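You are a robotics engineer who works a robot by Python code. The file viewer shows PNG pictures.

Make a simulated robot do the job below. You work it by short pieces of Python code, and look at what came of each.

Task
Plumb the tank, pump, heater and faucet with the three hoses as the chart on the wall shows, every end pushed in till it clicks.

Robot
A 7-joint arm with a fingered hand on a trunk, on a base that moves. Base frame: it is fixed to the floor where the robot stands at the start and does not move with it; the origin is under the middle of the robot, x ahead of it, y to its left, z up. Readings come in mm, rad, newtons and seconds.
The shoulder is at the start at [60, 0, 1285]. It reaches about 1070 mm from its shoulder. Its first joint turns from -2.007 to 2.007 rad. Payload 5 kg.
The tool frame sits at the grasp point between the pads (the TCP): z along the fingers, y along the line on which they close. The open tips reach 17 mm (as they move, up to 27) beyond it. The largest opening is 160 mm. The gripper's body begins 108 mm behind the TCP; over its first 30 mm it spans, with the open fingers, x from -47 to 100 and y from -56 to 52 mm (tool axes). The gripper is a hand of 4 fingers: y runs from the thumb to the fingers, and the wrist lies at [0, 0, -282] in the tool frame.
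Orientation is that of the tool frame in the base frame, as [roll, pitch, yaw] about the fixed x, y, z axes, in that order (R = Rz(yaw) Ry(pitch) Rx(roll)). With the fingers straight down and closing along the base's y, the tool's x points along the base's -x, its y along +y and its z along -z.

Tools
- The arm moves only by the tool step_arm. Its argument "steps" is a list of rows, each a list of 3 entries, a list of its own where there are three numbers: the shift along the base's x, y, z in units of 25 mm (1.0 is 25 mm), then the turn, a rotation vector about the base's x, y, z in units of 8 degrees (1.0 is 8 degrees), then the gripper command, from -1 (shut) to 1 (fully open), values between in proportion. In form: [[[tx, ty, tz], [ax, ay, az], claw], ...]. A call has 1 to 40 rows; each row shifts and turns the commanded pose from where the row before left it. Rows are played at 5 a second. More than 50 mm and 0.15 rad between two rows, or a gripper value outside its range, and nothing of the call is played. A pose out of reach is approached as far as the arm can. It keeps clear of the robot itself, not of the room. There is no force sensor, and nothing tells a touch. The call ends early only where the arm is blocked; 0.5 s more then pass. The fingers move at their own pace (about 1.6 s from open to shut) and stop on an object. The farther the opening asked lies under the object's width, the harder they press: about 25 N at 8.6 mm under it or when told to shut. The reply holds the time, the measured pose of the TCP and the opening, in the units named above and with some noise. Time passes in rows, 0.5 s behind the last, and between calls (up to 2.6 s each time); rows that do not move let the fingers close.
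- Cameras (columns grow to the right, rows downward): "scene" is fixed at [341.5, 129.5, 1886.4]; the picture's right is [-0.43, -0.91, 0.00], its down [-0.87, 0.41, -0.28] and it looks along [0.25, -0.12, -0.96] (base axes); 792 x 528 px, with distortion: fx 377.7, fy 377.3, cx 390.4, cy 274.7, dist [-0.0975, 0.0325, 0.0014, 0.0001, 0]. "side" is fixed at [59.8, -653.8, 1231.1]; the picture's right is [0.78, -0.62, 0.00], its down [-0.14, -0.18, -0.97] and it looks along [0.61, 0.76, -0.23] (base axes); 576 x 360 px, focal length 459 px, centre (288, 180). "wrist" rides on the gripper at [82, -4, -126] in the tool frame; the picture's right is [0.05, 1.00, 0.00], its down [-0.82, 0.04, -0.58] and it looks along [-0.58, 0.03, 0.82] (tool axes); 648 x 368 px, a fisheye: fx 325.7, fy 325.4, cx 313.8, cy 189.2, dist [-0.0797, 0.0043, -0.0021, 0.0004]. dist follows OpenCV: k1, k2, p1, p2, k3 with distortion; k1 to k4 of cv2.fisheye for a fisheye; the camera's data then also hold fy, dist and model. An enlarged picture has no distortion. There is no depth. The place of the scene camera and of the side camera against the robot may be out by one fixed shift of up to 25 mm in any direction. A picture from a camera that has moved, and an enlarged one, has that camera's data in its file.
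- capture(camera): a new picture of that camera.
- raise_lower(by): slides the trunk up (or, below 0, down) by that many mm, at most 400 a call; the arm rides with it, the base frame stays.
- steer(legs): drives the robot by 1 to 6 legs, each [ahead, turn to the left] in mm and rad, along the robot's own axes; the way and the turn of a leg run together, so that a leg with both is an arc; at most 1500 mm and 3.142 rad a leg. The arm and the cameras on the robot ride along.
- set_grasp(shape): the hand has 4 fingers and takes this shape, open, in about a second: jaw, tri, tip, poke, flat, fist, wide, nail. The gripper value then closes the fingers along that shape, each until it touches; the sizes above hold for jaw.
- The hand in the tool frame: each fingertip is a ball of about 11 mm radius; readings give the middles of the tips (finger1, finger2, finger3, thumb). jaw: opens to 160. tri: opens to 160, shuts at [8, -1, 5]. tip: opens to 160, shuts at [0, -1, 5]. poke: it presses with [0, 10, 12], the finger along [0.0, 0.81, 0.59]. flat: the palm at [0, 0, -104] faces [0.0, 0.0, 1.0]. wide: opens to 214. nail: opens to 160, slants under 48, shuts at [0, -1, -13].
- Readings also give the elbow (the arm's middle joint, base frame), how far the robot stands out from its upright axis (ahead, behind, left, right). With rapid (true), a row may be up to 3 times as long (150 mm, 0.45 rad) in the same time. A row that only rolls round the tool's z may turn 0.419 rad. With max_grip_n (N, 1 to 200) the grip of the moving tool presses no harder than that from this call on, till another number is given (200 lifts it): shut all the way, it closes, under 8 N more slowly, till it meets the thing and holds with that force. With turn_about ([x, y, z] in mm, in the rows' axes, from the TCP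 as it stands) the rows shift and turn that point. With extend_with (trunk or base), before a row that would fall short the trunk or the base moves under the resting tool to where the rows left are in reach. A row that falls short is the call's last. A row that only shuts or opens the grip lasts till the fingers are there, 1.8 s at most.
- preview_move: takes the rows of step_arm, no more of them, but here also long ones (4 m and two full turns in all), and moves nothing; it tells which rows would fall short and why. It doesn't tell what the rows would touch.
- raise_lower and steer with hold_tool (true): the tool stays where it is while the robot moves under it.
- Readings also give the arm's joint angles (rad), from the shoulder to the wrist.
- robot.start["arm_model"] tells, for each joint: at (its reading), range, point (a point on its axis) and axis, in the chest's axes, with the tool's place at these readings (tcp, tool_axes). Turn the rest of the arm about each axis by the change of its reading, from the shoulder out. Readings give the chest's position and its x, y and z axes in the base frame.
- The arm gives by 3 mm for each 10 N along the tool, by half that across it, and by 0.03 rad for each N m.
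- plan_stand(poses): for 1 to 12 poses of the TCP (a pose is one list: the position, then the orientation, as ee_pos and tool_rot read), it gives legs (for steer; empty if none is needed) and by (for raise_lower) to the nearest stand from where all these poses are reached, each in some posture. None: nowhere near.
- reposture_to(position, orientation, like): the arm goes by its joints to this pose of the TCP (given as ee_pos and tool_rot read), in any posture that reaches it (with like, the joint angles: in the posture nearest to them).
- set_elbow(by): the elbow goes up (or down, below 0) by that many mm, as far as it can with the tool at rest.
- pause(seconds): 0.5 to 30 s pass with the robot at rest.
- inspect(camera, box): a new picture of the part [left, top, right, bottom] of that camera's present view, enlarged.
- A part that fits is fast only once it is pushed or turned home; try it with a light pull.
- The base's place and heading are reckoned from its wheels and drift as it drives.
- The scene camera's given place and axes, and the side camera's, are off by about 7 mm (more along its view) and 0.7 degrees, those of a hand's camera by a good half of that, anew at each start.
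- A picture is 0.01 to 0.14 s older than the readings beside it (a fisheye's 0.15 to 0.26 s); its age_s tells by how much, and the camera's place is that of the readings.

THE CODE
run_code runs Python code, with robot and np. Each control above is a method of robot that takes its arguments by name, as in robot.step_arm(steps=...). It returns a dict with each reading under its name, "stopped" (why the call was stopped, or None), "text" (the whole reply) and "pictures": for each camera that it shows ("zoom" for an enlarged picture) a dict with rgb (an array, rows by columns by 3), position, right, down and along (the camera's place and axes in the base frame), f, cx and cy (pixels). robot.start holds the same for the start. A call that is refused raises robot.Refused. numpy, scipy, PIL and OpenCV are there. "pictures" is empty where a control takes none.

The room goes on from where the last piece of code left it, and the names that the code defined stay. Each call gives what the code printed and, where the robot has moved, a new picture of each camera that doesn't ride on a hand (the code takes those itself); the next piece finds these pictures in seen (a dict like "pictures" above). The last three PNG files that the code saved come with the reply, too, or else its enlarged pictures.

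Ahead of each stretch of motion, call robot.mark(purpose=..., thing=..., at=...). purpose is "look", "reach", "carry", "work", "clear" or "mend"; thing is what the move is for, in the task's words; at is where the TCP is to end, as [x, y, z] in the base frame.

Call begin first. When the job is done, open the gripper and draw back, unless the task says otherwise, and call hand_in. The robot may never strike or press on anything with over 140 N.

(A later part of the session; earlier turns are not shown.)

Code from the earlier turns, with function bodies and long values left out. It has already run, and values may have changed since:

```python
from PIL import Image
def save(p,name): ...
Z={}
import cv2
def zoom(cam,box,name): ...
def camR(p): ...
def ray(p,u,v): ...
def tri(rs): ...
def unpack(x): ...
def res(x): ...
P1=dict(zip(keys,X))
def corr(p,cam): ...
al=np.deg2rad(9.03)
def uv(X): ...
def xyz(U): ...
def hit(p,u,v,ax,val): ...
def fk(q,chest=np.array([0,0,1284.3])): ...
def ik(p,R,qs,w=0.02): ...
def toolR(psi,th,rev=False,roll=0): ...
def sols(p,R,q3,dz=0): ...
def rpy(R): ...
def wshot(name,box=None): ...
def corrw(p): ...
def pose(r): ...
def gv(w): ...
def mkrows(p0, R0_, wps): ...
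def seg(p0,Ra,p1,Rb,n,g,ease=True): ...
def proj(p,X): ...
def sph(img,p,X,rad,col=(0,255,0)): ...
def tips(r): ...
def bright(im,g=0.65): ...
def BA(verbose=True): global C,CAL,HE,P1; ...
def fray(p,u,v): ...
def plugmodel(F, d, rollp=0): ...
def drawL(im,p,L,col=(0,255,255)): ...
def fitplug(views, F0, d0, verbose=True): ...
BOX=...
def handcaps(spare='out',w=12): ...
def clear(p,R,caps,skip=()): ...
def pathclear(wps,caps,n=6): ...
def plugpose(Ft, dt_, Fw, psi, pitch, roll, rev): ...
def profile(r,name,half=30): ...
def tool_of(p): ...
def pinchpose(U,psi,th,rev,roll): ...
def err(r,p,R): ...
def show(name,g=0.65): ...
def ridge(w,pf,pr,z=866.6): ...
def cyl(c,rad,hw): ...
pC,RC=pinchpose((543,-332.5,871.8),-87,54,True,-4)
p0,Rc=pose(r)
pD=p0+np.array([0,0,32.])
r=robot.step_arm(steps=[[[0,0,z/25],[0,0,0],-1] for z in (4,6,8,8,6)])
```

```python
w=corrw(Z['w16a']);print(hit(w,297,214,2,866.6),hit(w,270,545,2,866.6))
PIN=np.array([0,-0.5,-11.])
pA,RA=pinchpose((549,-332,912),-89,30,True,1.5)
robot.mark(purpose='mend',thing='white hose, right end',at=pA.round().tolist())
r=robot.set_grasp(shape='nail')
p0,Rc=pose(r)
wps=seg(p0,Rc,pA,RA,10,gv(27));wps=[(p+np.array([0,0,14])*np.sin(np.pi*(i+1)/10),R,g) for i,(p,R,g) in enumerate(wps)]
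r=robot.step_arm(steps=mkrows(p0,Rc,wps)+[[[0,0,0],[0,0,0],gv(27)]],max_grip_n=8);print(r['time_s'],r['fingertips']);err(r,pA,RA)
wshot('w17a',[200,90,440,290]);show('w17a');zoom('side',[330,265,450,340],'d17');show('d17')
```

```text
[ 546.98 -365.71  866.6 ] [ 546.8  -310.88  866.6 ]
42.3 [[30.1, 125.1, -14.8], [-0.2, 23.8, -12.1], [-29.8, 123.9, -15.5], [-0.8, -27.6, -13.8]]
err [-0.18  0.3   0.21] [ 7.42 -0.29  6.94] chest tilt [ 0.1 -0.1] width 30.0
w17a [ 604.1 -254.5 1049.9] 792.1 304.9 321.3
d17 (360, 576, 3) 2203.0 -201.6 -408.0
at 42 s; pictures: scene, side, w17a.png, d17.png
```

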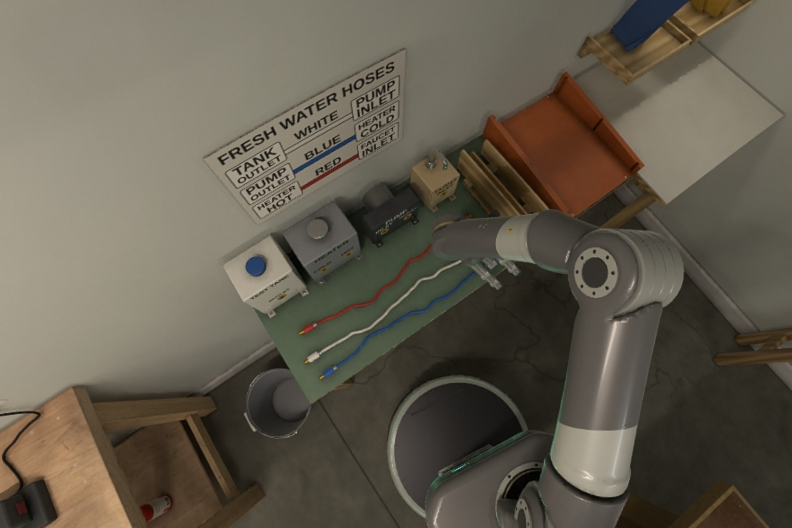

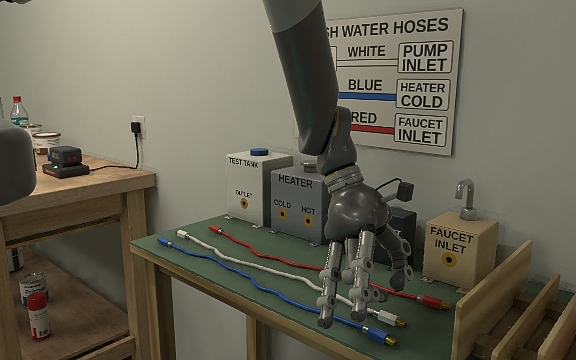

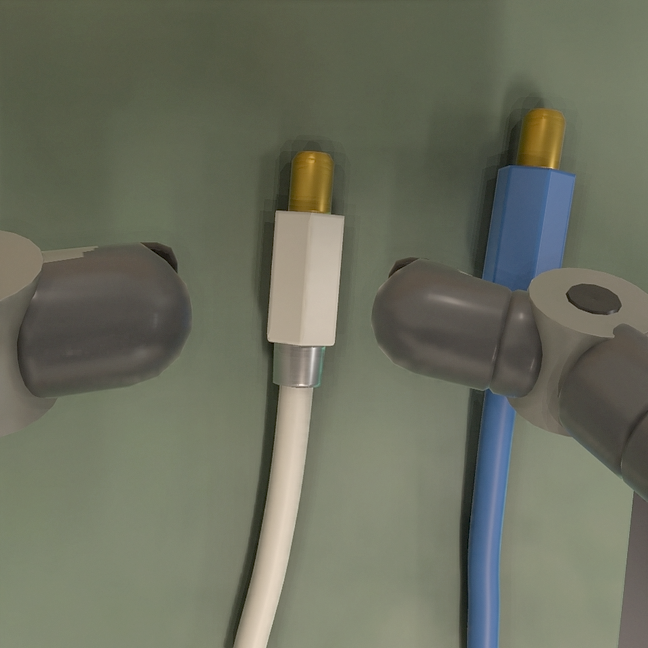

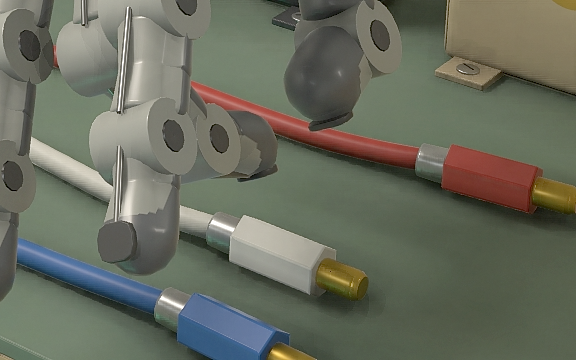

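```python
w=corrw(Z['w17a']);a_,b_=ridge(w,(309,212),(303,345));print('blue',hit(w,542,112,2,866.6))
pc,Rc=pose(r)
for nm,px,xx in [('f2 DIP',(594,298),12),('th in',(191,315),0),('f2 in',(372,312),0)]:
    o,dd=ray(w,*px);o=Rc.T@(o-pc);dd=Rc.T@dd;print(nm,o+dd*(xx-o[0])/dd[0])
g=a_+(b_-a_)*21/np.linalg.norm(b_-a_)
pC,RC=pinchpose((g[0]+0.5,g[1],870.8),-89,30,True,1)
robot.mark(purpose='reach',thing='white hose, right end',at=pC.round().tolist())
r=robot.step_arm(steps=mkrows(pc,Rc,seg(pc,Rc,pC,RC,6,gv(27))));print(r['time_s'],r['fingertips']);err(r,pC,RC);print([uv(t) for t in tips(r)])
wshot('w18a',[200,90,440,290]);show('w18a');zoom('side',[350,290,430,340],'d18');show('d18')
```

```text
front [ 544.05 -351.63] rear [ 543.42 -322.01] len 29.6 psi -88.8
blue [ 490.59 -378.9   866.6 ]
f2 DIP [ 12.    48.43 -20.26]
th in [  0.   -17.53 -12.21]
f2 in [ 0.   14.57 -9.08]
43.8 [[30.1, 125.1, -14.8], [0.6, 24.1, -13.7], [-29.8, 123.9, -15.5], [-0.2, -26.6, -13.2]]
err [-0.21  1.53  2.82] [-5.65  5.41 -0.57] chest tilt [-0.6  0.5] width 30.0
[array([ 419.22, -355.22,  894.93]), array([ 519.4 , -328.62,  876.78]), array([ 418.86, -303.15,  865.28]), array([ 570.05, -327.34,  874.78])]
w18a [ 600.6 -251.4 1013.2] 792.1 304.9 321.3
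d18 (360, 576, 3) 3304.5 -446.4 -792.0
at 44 s; pictures: scene, side, w18a.png, d18.png
```

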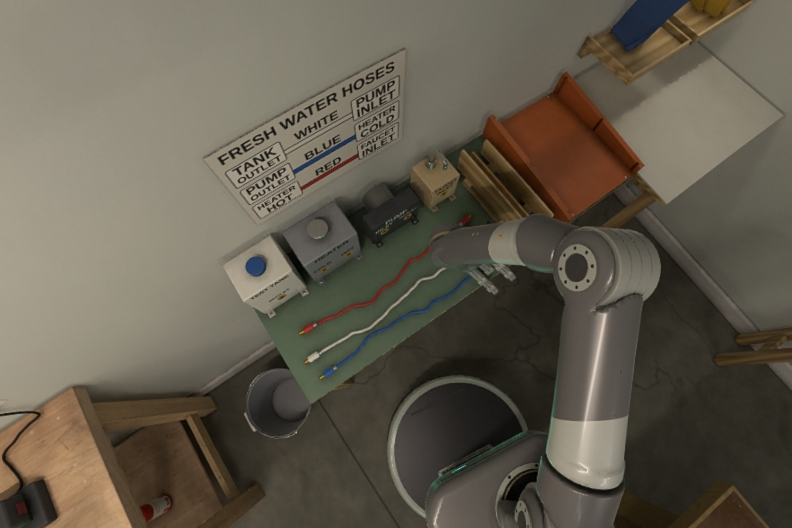

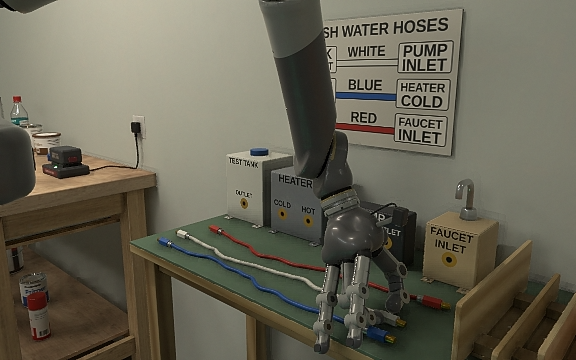

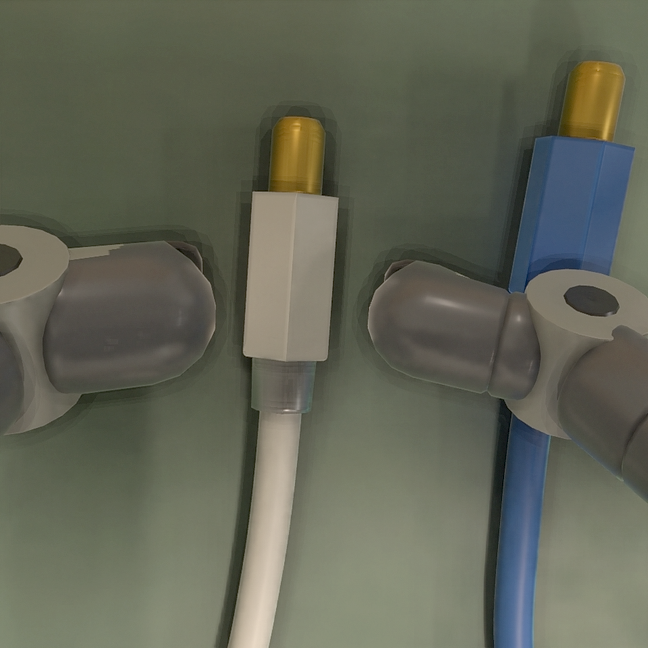

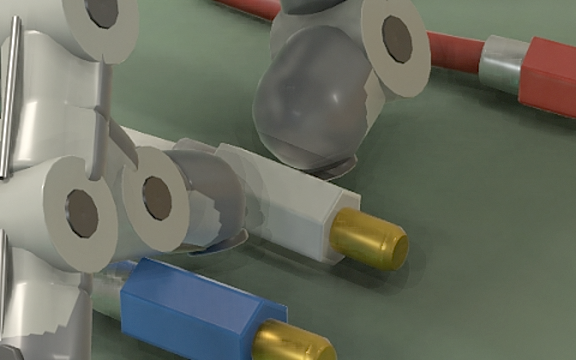

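```python
d=corr(Z['d18'],'side');print('f2 nail',hit(d,246,236,0,528),'th nail',hit(d,325,177,0,559))
r=robot.step_arm(steps=[[(xyz((2.5,0,0))/25).tolist(),[0,0,0],gv(21)],[[0,0,0],[0,0,0],gv(21)],[[0,0,0],[0,0,0],gv(21)]]);pC=pC+xyz((2.5,0,0));print(r['time_s'],r['fingertips']);err(r,pC,RC);print([uv(t) for t in tips(r)])
wshot('w19a',[220,110,400,260]);show('w19a');zoom('side',[360,295,424,335],'d19');show('d19')
```

```text
f2 nail [ 528.   -340.05  867.37] th nail [ 559.   -340.84  868.3 ]
45.0 [[30.0, 108.8, -3.0], [-0.2, 15.4, -14.8], [-30.2, 108.6, -3.3], [-0.1, -20.6, -14.9]]
err [ 1.41  1.38 -1.18] [-6.43 -2.38 -3.05] chest tilt [-0.2  0.1] width 18.3
[array([ 439.28, -360.69,  879.51]), array([ 532.13, -327.33,  873.  ]), array([ 438.28, -308.6 ,  849.33]), array([ 568.12, -326.85,  872.59])]
w19a [ 601.6 -251.8 1008.6] 1105.5 338.7 339.6
d19 (360, 576, 3) 4130.6 -648.0 -1035.0
at 45 s; pictures: scene, side, w19a.png, d19.png
```

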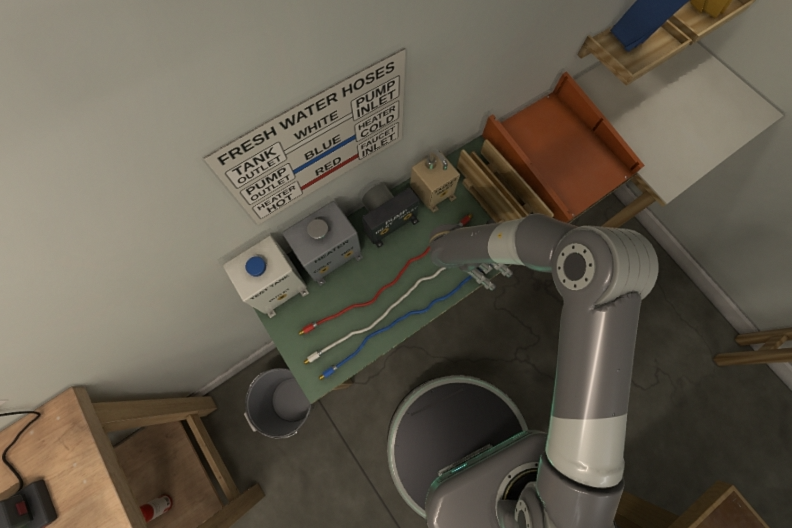

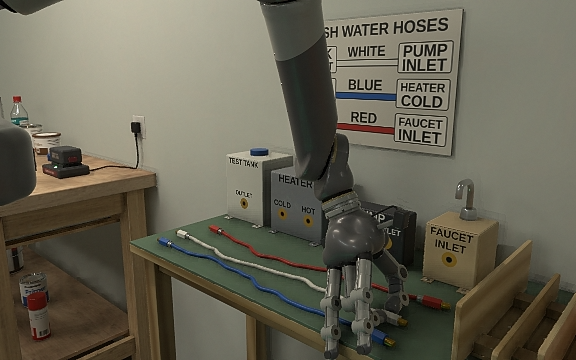

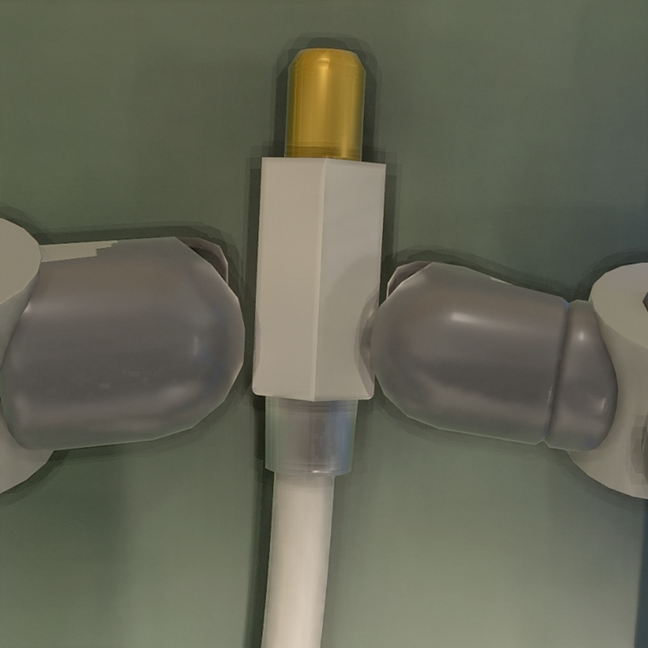

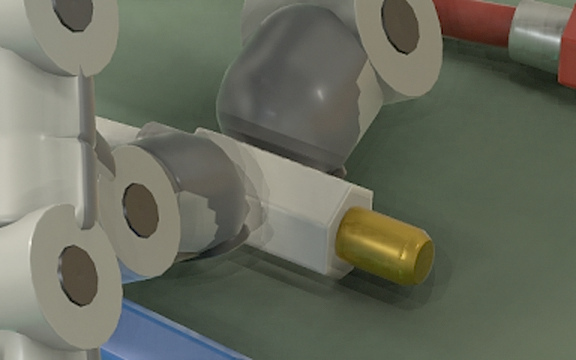

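```python
robot.mark(purpose='carry',thing='white hose, right end to the pump inlet',at=(pC+[0,0,32]).round().tolist())
r=robot.step_arm(steps=[[[0,0,-1/25],[0,0,0],-1],[[0,0,0],[0,0,0],-1]],max_grip_n=8);print(r['time_s'],r['fingertips']);err(r,pC,RC)
wshot('w20a',[220,110,400,260]);show('w20a')
r=robot.step_arm(steps=[[[0,0,z/25],[0,0,0],-1] for z in (5,8,8,8,4)]);print(r['time_s'],r['fingertips']);err(r,pC+[0,0,32],RC)
wshot('w21a',[220,110,400,260]);show('w21a');zoom('side',[350,275,430,325],'d21');show('d21')
```

```text
45.9 [[29.9, 123.3, -14.6], [-0.3, 13.9, -11.8], [-29.4, 124.3, -14.3], [-0.2, -22.8, -14.4]]
err [ 1.05  1.64 -0.68] [-4.36 -5.78 -5.04] chest tilt [-0.2  0.1] width 13.2
w20a [ 598.7 -252.7 1010. ] 1105.5 338.7 339.6
47.3 [[30.4, 107.3, -1.3], [-0.2, 13.4, -12.0], [-29.8, 107.1, -2.5], [0.2, -18.9, -13.5]]
err [-0.75 -0.1  -2.58] [-3.41 -3.16 -5.55] chest tilt [ 0.  -0.1] width 9.6
w21a [ 601.3 -251.5 1040.5] 1105.5 338.7 339.6
d21 (360, 576, 3) 3304.5 -446.4 -684.0
at 48 s; pictures: scene, side, w20a.png, w21a.png, d21.png
```

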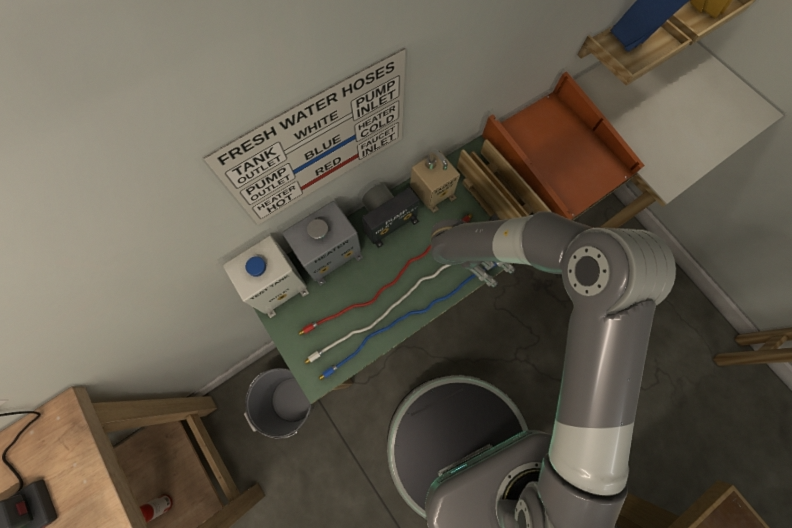

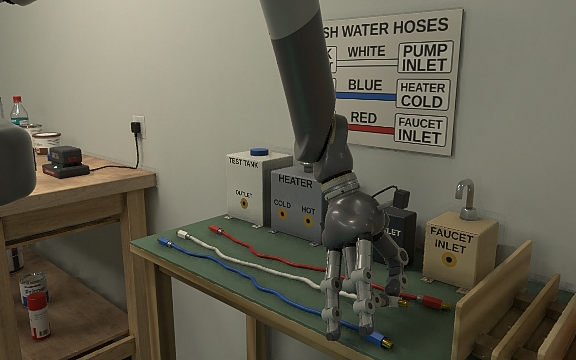

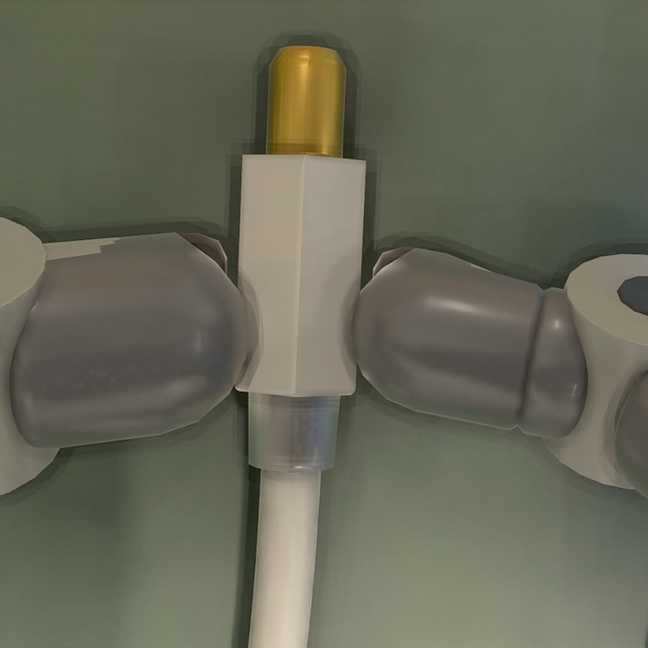

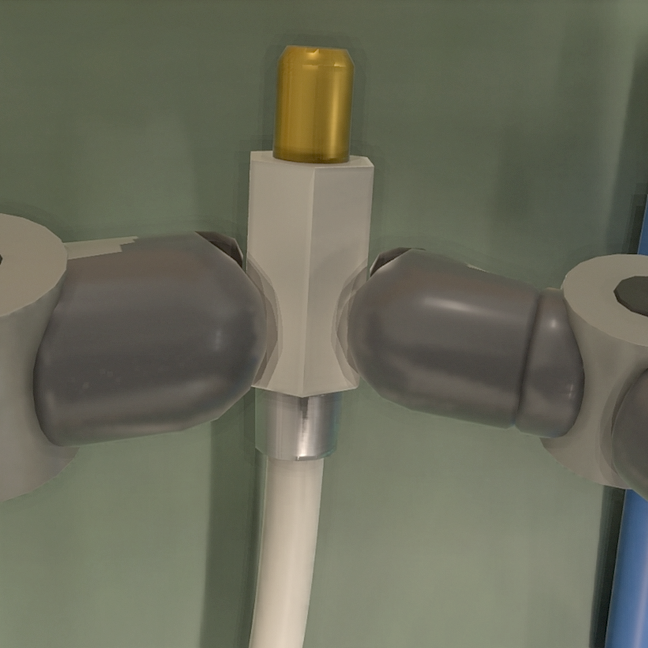

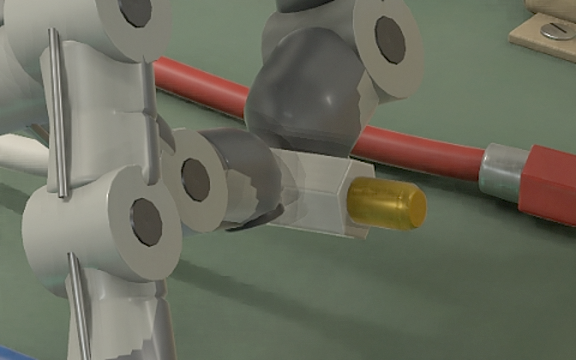

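```python
def psi_dir(psi,pitch=0):
    a=np.deg2rad(psi)+al;pi_=np.deg2rad(pitch);return np.array([np.cos(a)*np.cos(pi_),np.sin(a)*np.cos(pi_),np.sin(pi_)])
w=corrw(Z['w21a']);d=corr(Z['d21'],'side')
F,M=fitplug([(w,[((14,0,0),(316,47)),((0,0,9.24),(315,168)),((0,8,4.62),(251,163)),((0,-8,4.62),(374,168)),((-30,0,9.24),(303,397))]),
 (d,[((14,0,0),(418,211)),((0,0,9.24),(352,159)),((0,-8,4.62),(337,194)),((0,-8,-4.62),(339,235))])],xyz((546,-350,900)),psi_dir(-88))
pc,Rc=tool_of(Z['w21a']);print('in tool',Rc.T@(F-pc),Rc.T@M[:,0])
r=robot.step_arm(steps=[[[0,0,0],[0,0,0],-1]]*5,max_grip_n=14);print(r['time_s'],r['fingertips'],r['gripper_width'])
wshot('w22a',[220,110,400,260]);show('w22a');zoom('side',[350,275,430,325],'d22');show('d22')
```

```text
F [ 550.09 -351.78  895.78] tip [ 550.33 -365.56  898.26] psi -89.0 pitch 10.2 roll 0.2 res [-0.04  0.2  -0.27 -0.2  -0.24 -0.41  0.1  -0.39  0.11  0.11 -0.26 -0.01 -0.19 -0.1  -0.47 -0.08  0.19  0.21]
in tool [15.74 -0.57  5.09] [ 0.94 -0.    0.34]
49.2 [[30.3, 95.5, 4.3], [-0.2, 13.4, -12.0], [-30.2, 97.3, 3.3], [0.2, -18.9, -13.5]] 8.8
w22a [ 601.4 -251.5 1040.4] 1105.5 338.7 339.6
d22 (360, 576, 3) 3304.5 -446.4 -684.0
at 49 s; pictures: scene, side, w22a.png, d22.png
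```

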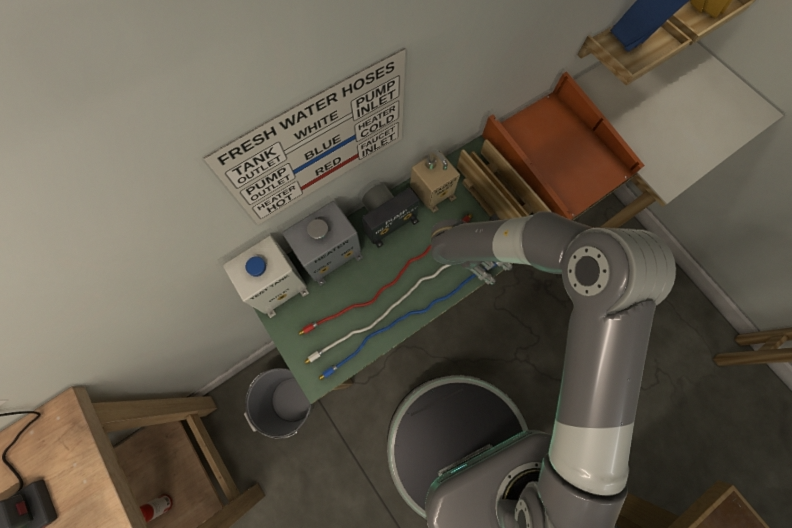

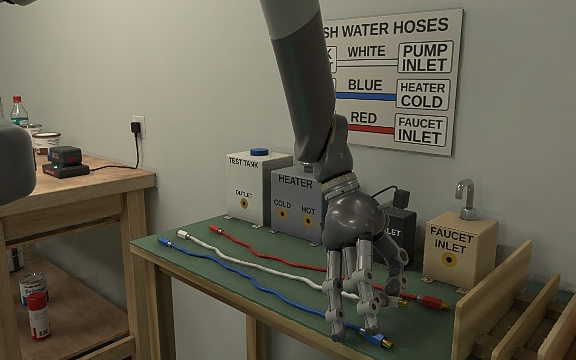

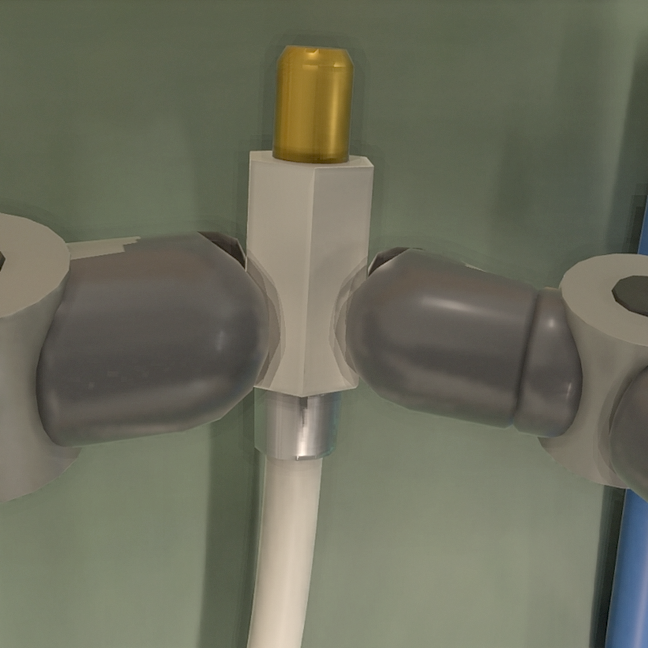

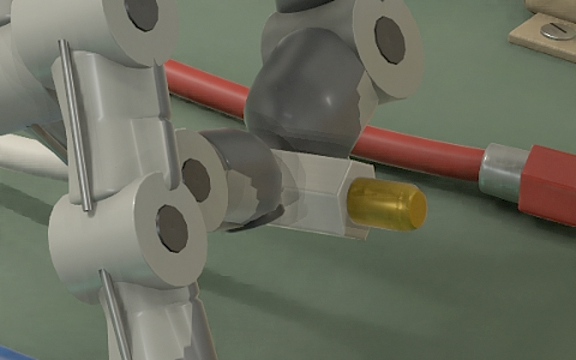

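```python
def handcaps(spare='in',w=10):
    t=(w-10)/20;L=[]
    sp=[(38,-108),(79,-64),(106,-33.5),(124,-14)] if spare=='out' else [(38,-108),(72,-57),(88,-19),(96,4)]
    for x in (30,-30):
        for a_,b_ in zip(sp[:-1],sp[1:]): L.append(('spare%+d'%x,(x,)+a_,(x,)+b_,12 if b_!=sp[-1] else 11))
    f2=[(38,-108),(62+5*t,-56-2*t),(39+10*t,-19),(14+10*t,-11.5)]
    for a_,b_ in zip(f2[:-1],f2[1:]): L.append(('f2',(0,)+a_,(0,)+b_,12 if b_!=f2[-1] else 11))
    th=[(-30,-108),(-63-8*t,-50-3*t),(-44-10*t,-14),(-17-10*t,-12)]
    for a_,b_ in zip(th[:-1],th[1:]): L.append(('thumb',(0,)+a_,(0,)+b_,14 if b_!=th[-1] else 13))
    for x in (-22,22):
        for y in (-28,26): L.append(('palm',(x,y,-130),(x,y,-160),28))
    L+=[('cam',(88,-14,-134),(88,6,-134),20),('strut',(45,-4,-140),(85,-4,-134),10),('back',(-45,0,-150),(-65,0,-160),22),('wrist',(0,0,-170),(0,0,-282),48)]
    return L
BOX['table']=((454.5,850),(-900,287),(830,857.3))
p0,Rc=pose(r);U0=uv(p0+Rc@PIN);print(U0)
pB,RB=pinchpose((524,-306,897),-89,46,True,1)
pC,RC=pinchpose((520,-298,874),-89,52,True,0)
pD,RD=pinchpose((521,-296,898),-89,52,True,1)
w1=seg(p0,Rc,pB,RB,4,-1,False)+seg(pB,RB,pC,RC,4,-1,False)
pathclear(w1,handcaps('in'))
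robot.mark(purpose='carry',thing='white hose, right end to the pump inlet',at=pC.round().tolist())
r=robot.step_arm(steps=mkrows(p0,Rc,w1));print(r['time_s'],r['fingertips']);err(r,pC,RC)
wshot('w23a',[220,110,400,260]);show('w23a');zoom('side',[310,280,430,355],'d23');show('d23')
```

```text
[ 546.06 -330.53  899.99]
[(('thumb', 'table'), np.float64(4.3), 7), (('f2', 'table'), np.float64(6.0), 7), (('spare-30', 'table'), np.float64(6.4), 7), (('spare+30', 'table'), np.float64(32.5), 7), (('back', 'table'), np.float64(35.2), 7), (('palm', 'table'), np.float64(44.6), 7)]
51.3 [[30.1, 93.4, 4.9], [-0.2, 13.4, -12.0], [-30.1, 95.0, 4.5], [-0.5, -18.7, -13.9]]
err [2.19 1.29 4.87] [-2.46  1.55  0.69] chest tilt [-0.3  0.2] width 7.9
w23a [ 559.9 -167.9 1011.5] 1105.5 338.7 339.6
d23 (360, 576, 3) 2203.0 -105.6 -480.0
at 51 s; pictures: scene, side, w23a.png, d23.png
```

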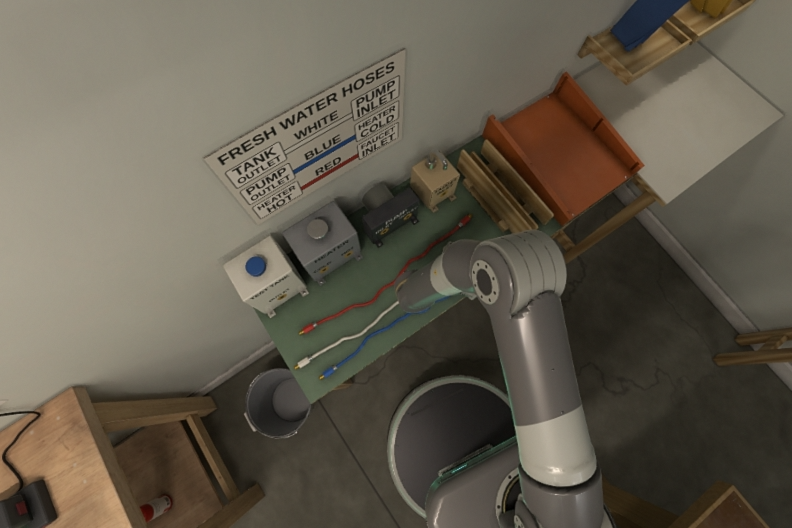

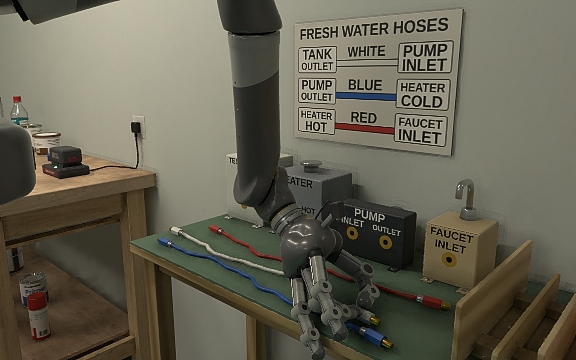

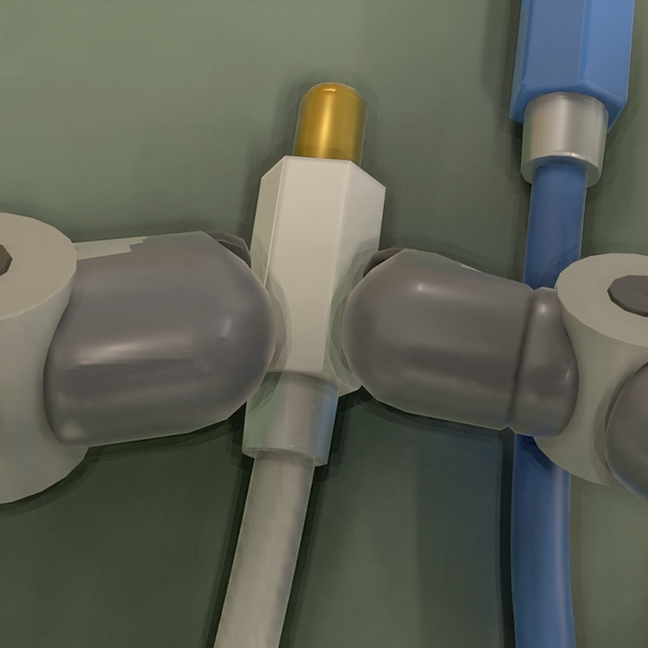

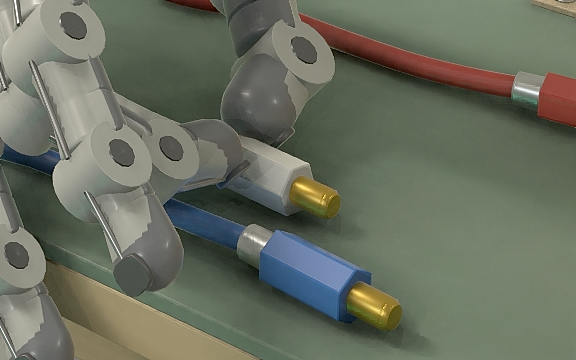

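```python
p0,Rc=pose(r);pD=p0+xyz((2,4,24))
robot.mark(purpose='carry',thing='white hose, right end to the pump inlet',at=pD.round().tolist())
r=robot.step_arm(steps=mkrows(p0,Rc,seg(p0,Rc,pD,Rc,4,-1)));print(r['time_s'],r['fingertips']);err(r,pD,Rc)
wshot('w24a',[220,110,400,260]);show('w24a');zoom('side',[330,280,402,325],'d24');show('d24')
```

```text
52.7 [[30.1, 93.4, 4.9], [0.2, 11.9, -11.4], [-30.0, 94.1, 4.5], [-0.5, -18.7, -13.9]]
err [-1.15 -1.2  -3.2 ] [ 2.92  3.75 -2.73] chest tilt [0. 0.] width 6.5
w24a [ 560.2 -167.3 1034.1] 1105.5 338.7 339.6
d24 (360, 576, 3) 3671.7 -336.0 -800.0
at 53 s; pictures: scene, side, w24a.png, d24.png
```

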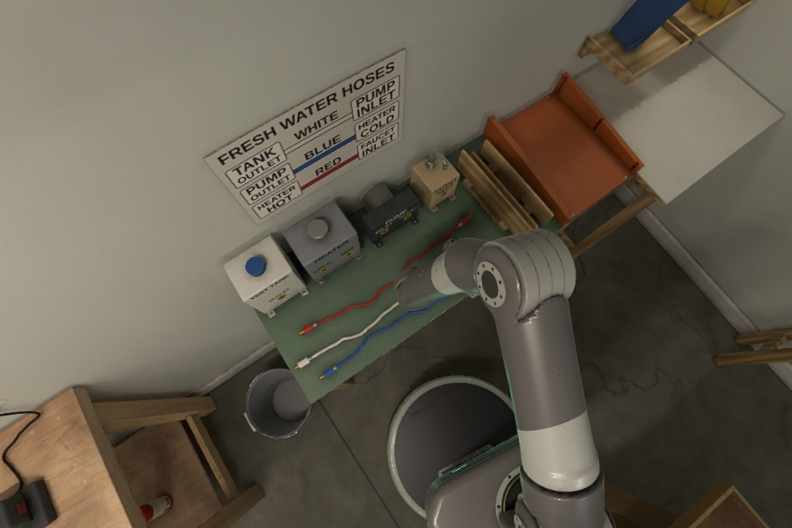

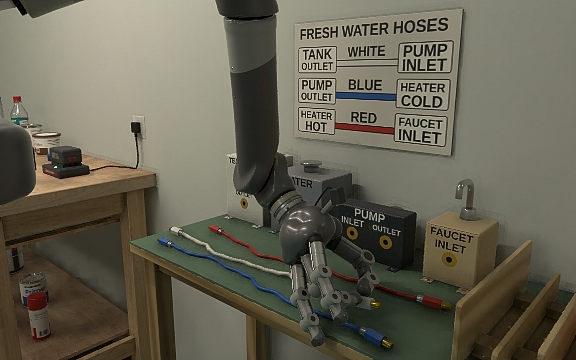

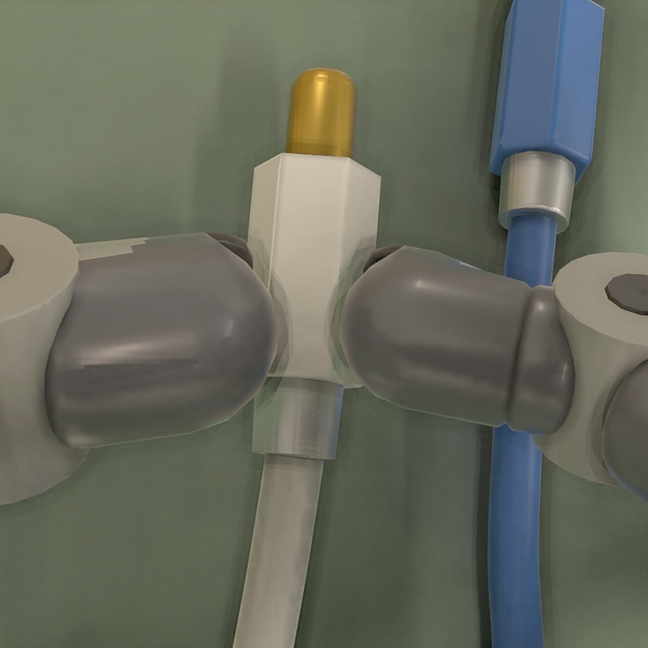

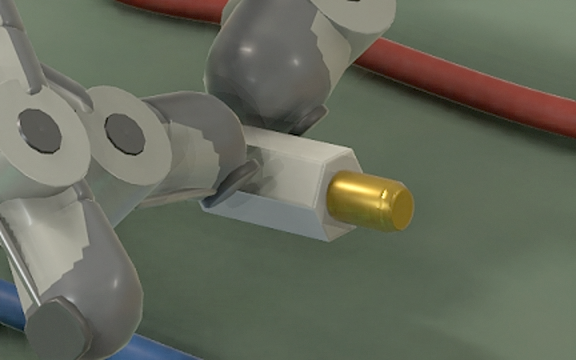

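```python
w=corrw(Z['w24a']);d=corr(Z['d24'],'side')
F,M=fitplug([(w,[((14,0,0),(324,77)),((0,4.62,8),(284,153)),((0,-4.62,8),(351,157)),((0,9.24,0),(254,168)),((0,-9.24,0),(381,177))]),
 (d,[((14,0,0),(402,210)),((0,4.62,8),(354,149)),((0,-4.62,8),(328,161)),((0,-9.24,0),(316,205)),((0,-4.62,-8),(328,240)),((-30,-4.62,-8),(202,209))])],xyz((524,-315,893)),psi_dir(-88))
pc,Rc=tool_of(Z['w24a']);Ft=Rc.T@(F-pc);dt_=Rc.T@M[:,0];print('in tool',Ft,dt_,'lean',np.degrees(np.arctan2(dt_[2],dt_[0])))
v=Ft-PIN;print('s',v@dt_,'offset',np.linalg.norm(v-(v@dt_)*dt_))
for nm,px,yy in [('f2 nail top',(259,160),6),('f2 nail low',(203,207),14),('th nail',(324,110),-9)]:
    o,dd=ray(d,*px);o=Rc.T@(o-pc);dd=Rc.T@dd;X=o+dd*(yy-o[1])/dd[1];print(nm,X,M.T@(pc+Rc@X-F))
r=robot.pause(seconds=1);print(r['gripper_width'],r['fingertips'])
wshot('w25a',[220,110,400,260]);show('w25a');zoom('side',[330,280,402,325],'d25');show('d25')
```

```text
F [ 524.66 -319.91  891.78] tip [ 524.09 -333.76  893.81] psi -92.4 pitch 8.3 roll -3.4 res [-0.36 -0.77 -1.13 -1.27 -0.99 -1.05 -0.89 -1.21 -0.57 -0.96 -0.58  0.25 -0.98 -0.24 -1.46  0.14 -1.52  1.   -0.63  0.77 -0.89  0.26]
in tool [ 9.65 -0.34 15.61] [0.72 0.06 0.69] lean 43.73012613928422
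s 25.332865212096248 offset 12.619304713868097
f2 nail top [5.39 6.   1.76] [-12.27  -7.48   6.6 ]
f2 nail low [-6.14 14.    1.81] [-20.1  -15.41  -1.93]
th nail [13.31 -9.    1.67] [-7.47  7.43 13.1 ]
6.5 [[30.1, 93.4, 4.9], [0.2, 11.9, -11.4], [-30.0, 94.1, 4.5], [-0.5, -18.7, -13.9]]
w25a [ 560.3 -167.3 1034. ] 1105.5 338.7 339.6
d25 (360, 576, 3) 3671.7 -336.0 -800.0
at 54 s; pictures: scene, side, w25a.png, d25.png
```

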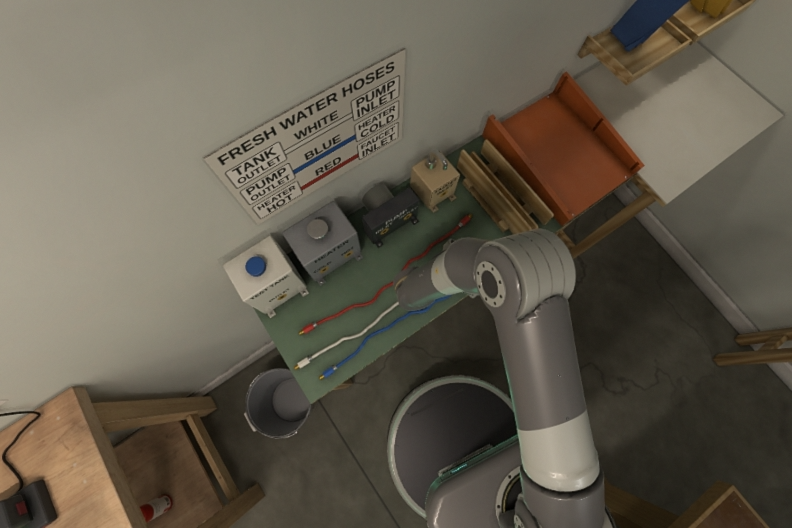

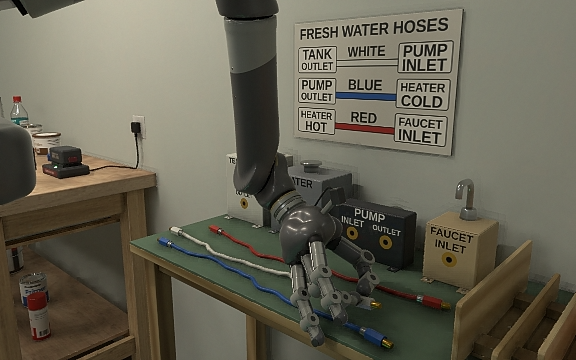

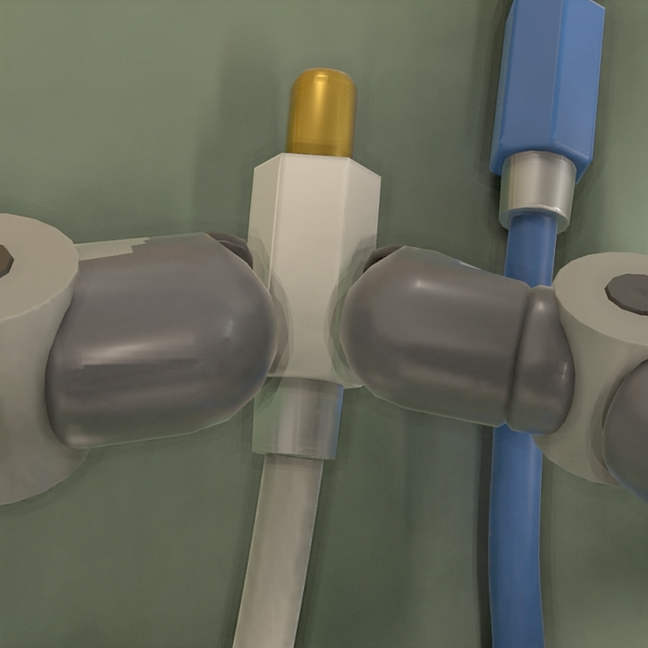

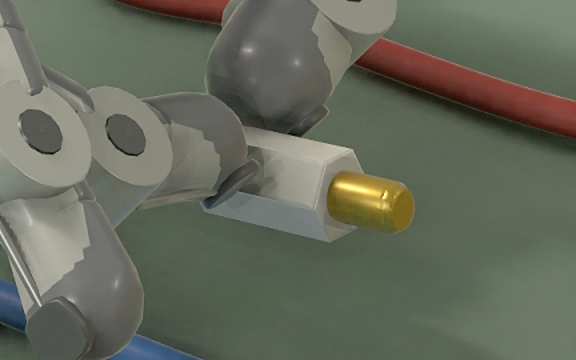

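```python
port=uv(P1['pin'])
for ro in (30,40,45,50,55):
    p1,R1=plugpose(Ft,dt_,xyz(port),0,0,ro,True);print(ro,end=' ');pathclear([(p1,R1,0)],handcaps('in'),7)
def carry(Ft,dt_,rev,p0,R0_,F1,psi1,pitch1,roll1,n,bulge=(0,0,20),late=1.6):
    F0=uv(p0+R0_@Ft);d0=uv(R0_@dt_);psi0=np.degrees(np.arctan2(d0[1],d0[0]));pitch0=np.degrees(np.arcsin(d0[2]))
    best=min(np.arange(-30,70,0.25),key=lambda ro:np.linalg.norm(plugpose(Ft,dt_,xyz(F0),psi0,pitch0,ro,rev)[1]-R0_));roll0=best
    out=[]
    for i in range(1,n+1):
        t=i/n;s=0.45*t+0.55*(0.5-0.5*np.cos(np.pi*t))
        Fw=F0+(np.array(F1)-F0)*s+np.array(bulge)*np.sin(np.pi*s)
        p,R=plugpose(Ft,dt_,xyz(Fw),psi0+(psi1-psi0)*s,pitch0+(pitch1-pitch0)*s,roll0+(roll1-roll0)*s**late,rev);out.append((p,R,-1))
    return out
p0,Rc=pose(r)
wps=carry(Ft,dt_,True,p0,Rc,port+[-36,0,0],0,0,46,22,bulge=(12,-12,24))
pathclear(wps,handcaps('in'));rows=mkrows(p0,Rc,wps);print(max(np.linalg.norm(x[1]) for x in rows)*np.deg2rad(8));print(robot.preview_move(steps=rows)['text'])
```

```text
30 [(('spare+30', 'pump'), np.float64(-4.5), 0), (('f2', 'pump'), np.float64(13.3), 0), (('thumb', 'pump'), np.float64(13.4), 0), (('spare-30', 'pump'), np.float64(19.6), 0), (('thumb', 'table'), np.float64(27.6), 0), (('thumb', 'heater'), np.float64(33.9), 0), (('cam', 'heater'), np.float64(38.1), 0)]
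40 [(('spare+30', 'pump'), np.float64(7.0), 0), (('f2', 'pump'), np.float64(13.3), 0), (('thumb', 'pump'), np.float64(13.4), 0), (('spare-30', 'pump'), np.float64(19.6), 0), (('thumb', 'table'), np.float64(20.1), 0), (('cam', 'heater'), np.float64(29.7), 0), (('thumb', 'heater'), np.float64(35.0), 0)]
45 [(('spare+30', 'pump'), np.float64(11.8), 0), (('f2', 'pump'), np.float64(13.3), 0), (('thumb', 'pump'), np.float64(13.4), 0), (('thumb', 'table'), np.float64(16.6), 0), (('spare-30', 'pump'), np.float64(19.6), 0), (('cam', 'heater'), np.float64(27.4), 0), (('thumb', 'heater'), np.float64(35.8), 0)]
50 [(('thumb', 'table'), np.float64(13.2), 0), (('f2', 'pump'), np.float64(13.3), 0), (('thumb', 'pump'), np.float64(13.4), 0), (('spare+30', 'pump'), np.float64(16.0), 0), (('spare-30', 'pump'), np.float64(19.7), 0), (('cam', 'heater'), np.float64(26.5), 0), (('thumb', 'heater'), np.float64(36.9), 0)]
55 [(('thumb', 'table'), np.float64(9.9), 0), (('f2', 'pump'), np.float64(13.3), 0), (('thumb', 'pump'), np.float64(13.4), 0), (('spare+30', 'pump'), np.float64(19.5), 0), (('spare-30', 'pump'), np.float64(20.8), 0), (('cam', 'heater'), np.float64(25.8), 0), (('thumb', 'heater'), np.float64(38.3), 0)]
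[(('spare-30', 'table'), np.float64(12.8), 2), (('thumb', 'table'), np.float64(15.9), 21), (('spare+30', 'pump'), np.float64(22.3), 21), (('f2', 'table'), np.float64(33.8), 0), (('f2', 'pump'), np.float64(49.3), 21), (('thumb', 'pump'), np.float64(49.4), 21)]
0.10717226339234454
every row is in reach
fingertips at the last pose, as now bent (base frame): [[729.0, -73.0, 990.0], [685.0, -31.0, 927.0], [692.0, -111.0, 963.0], [677.0, -8.0, 906.0]]
at 54 s; pictures: scene, side
```

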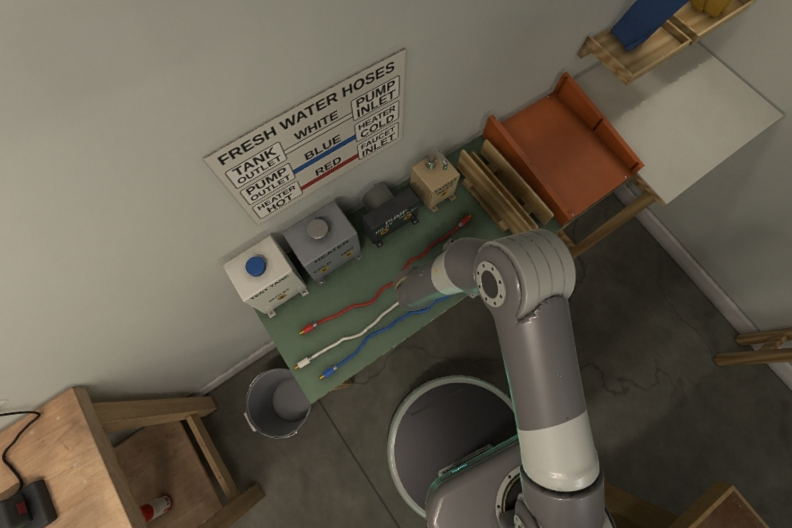

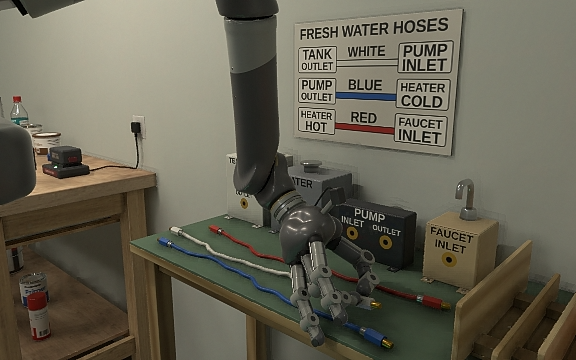

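```python
wps=carry(Ft,dt_,True,p0,Rc,port+[-36,0,0],0,0,41,22,bulge=(12,-12,22));p1,R1,_=wps[-1]
robot.mark(purpose='carry',thing='white hose, right end to the pump inlet',at=p1.round().tolist())
r=robot.step_arm(steps=mkrows(p0,Rc,wps));print(r['text']);err(r,p1,R1)
wshot('w26');wshot('w26a',[220,50,410,240]);show('w26a');zoom('side',[300,195,396,270],'d26');show('d26')
```

```text
time_s: 58.6
ee_pos: [690.9, -27.7, 912.8]
tool_rot: [2.287, -0.519, 0.747]
gripper_width: 4.1
shape: nail
fingertips: [[30.1, 93.4, 4.9], [0.2, 11.9, -11.4], [-30.2, 94.4, 3.8], [-0.2, -18.3, -12.8]]
joint angles: [0.098, 1.026, 0.264, 2.047, 0.929, -1.18, 0.688]
elbow: [410.9, -24.4, 1452.3]
joints allow a turn about the tool's z of: [3.142, -5.934]
trunk travel left (down, up): [-894.0, 96.0]
robot x, y, heading: [2.1, 0.7, -0.002]
stands out: [745.0, 302.0, 345.0, 345.0]
chest position: [-0.3, -0.2, 1283.8]
chest axes: [[1.0, 0.0, -0.0001], [0.0, 1.0, 0.0001], [0.0001, -0.0001, 1.0]]
err [-0.85 -0.17  1.25] [ 0.15 -1.51 -2.31] chest tilt [ 0.1 -0.1] width 4.1
w26 [ 648.4   65.8 1020.7] 325.7 313.8 189.2
w26a [ 648.4   65.8 1020.7] 982.7 319.5 481.0
d26 (360, 576, 3) 2203.0 0.0 -72.0
at 59 s; pictures: scene, side, w26.png, w26a.png, d26.png
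```

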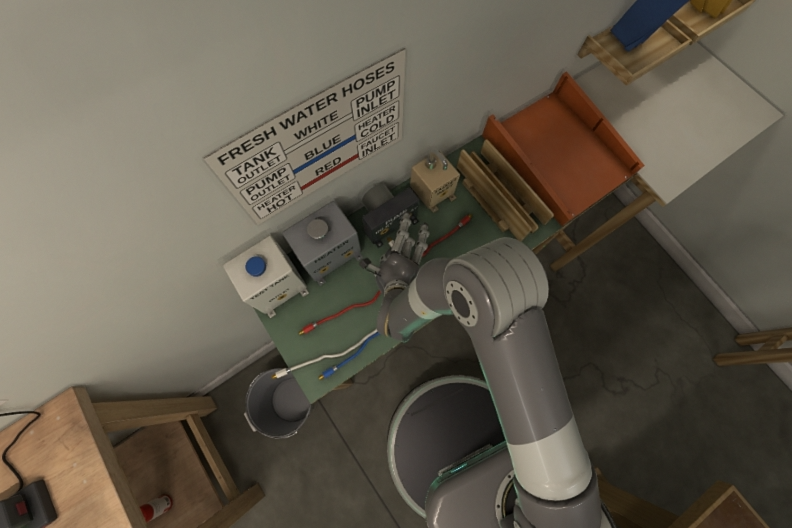

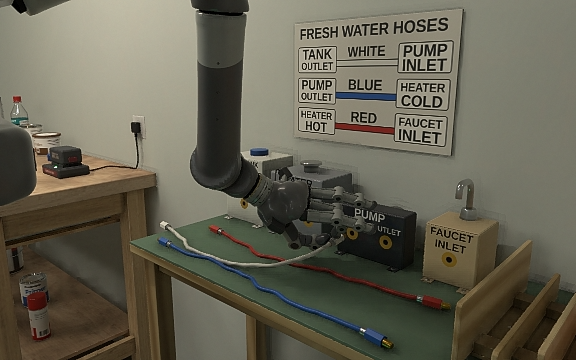

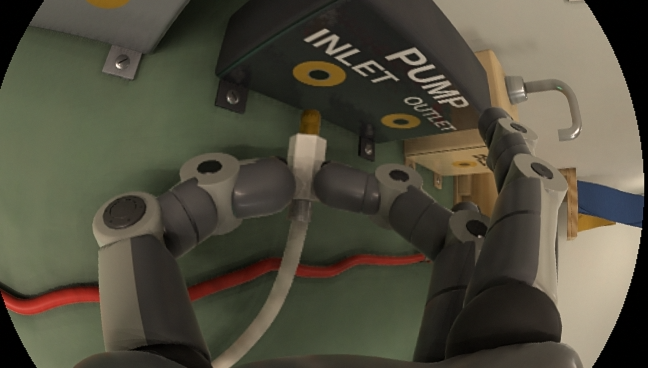

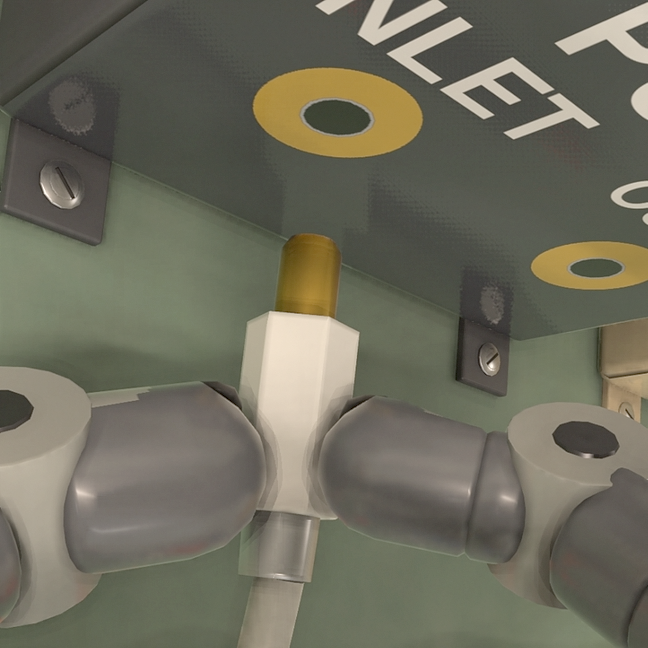

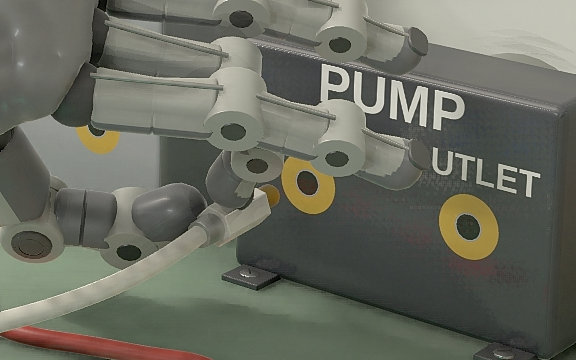

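```python
wshot('w26b',[272,95,352,175]);show('w26b');zoom('side',[326,222,362,252],'d26b');
Image.fromarray(bright(Z['d26b']['rgb'])).resize((1152,720),Image.LANCZOS).save('d26b.png')
def ringfit(p,guess,rad_px=None):
    im=p['rgb'];hsv=cv2.cvtColor(im,cv2.COLOR_RGB2HSV).astype(float)
    m=((hsv[...,0]>14)&(hsv[...,0]<32)&(hsv[...,1]>130)&(hsv[...,2]>50)).astype(np.uint8)
    m=cv2.morphologyEx(m,cv2.MORPH_OPEN,np.ones((2,2),np.uint8))
    cs,h=cv2.findContours(m,cv2.RETR_CCOMP,cv2.CHAIN_APPROX_NONE);out=[]
    for c,hh in zip(cs,h[0]):
        if len(c)<30: continue
        e=cv2.fitEllipse(c);dd=np.linalg.norm(np.array(e[0])-guess)
        if dd<25: out.append(('hole' if hh[3]>=0 else 'outer',np.round(e[0],1),np.round(e[1],1)))
    return out
print(ringfit(Z['w26a'],(338,115)),ringfit(Z['w26a'],(596,267)),ringfit(Z['d26'],(310,184)),ringfit(Z['d26'],(469,228)))
print(ringfit(Z['dP2'],(87,125)),ringfit(Z['dP2'],(214,160)),ringfit(Z['dP1'],(414,229)))
```

```text
w26b [ 648.4   65.8 1020.7] 2417.3 337.9 741.8
d26b (360, 576, 3) 5507.5 -384.0 -504.0
[('outer', array([338.4, 113.2]), array([ 89.3, 171.1])), ('hole', array([337.7, 117.9]), array([39.7, 75.7]))] [('outer', array([594.4, 266.1]), array([ 49.5, 123.7])), ('hole', array([596.7, 268.6]), array([23., 59.]))] [('outer', array([308. , 187.1]), array([44. , 62.4])), ('hole', array([308. , 183.5]), array([23.3, 29.9]))] [('outer', array([469.3, 227.8]), array([54.3, 68.5])), ('hole', array([468.6, 227.7]), array([25.8, 31.9]))]
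[('outer', array([ 88.4, 126.1]), array([38.5, 50.1])), ('hole', array([ 87.8, 126.1]), array([18.9, 23.4]))] [('outer', array([215.2, 160.8]), array([42.6, 53.8])), ('hole', array([214.8, 160.9]), array([20.9, 25.3]))] [('outer', array([415.6, 230.1]), array([39.3, 54.7])), ('hole', array([415. , 230.3]), array([19.5, 25.6]))]
at 59 s; pictures: w26b.png, d26b.png
```

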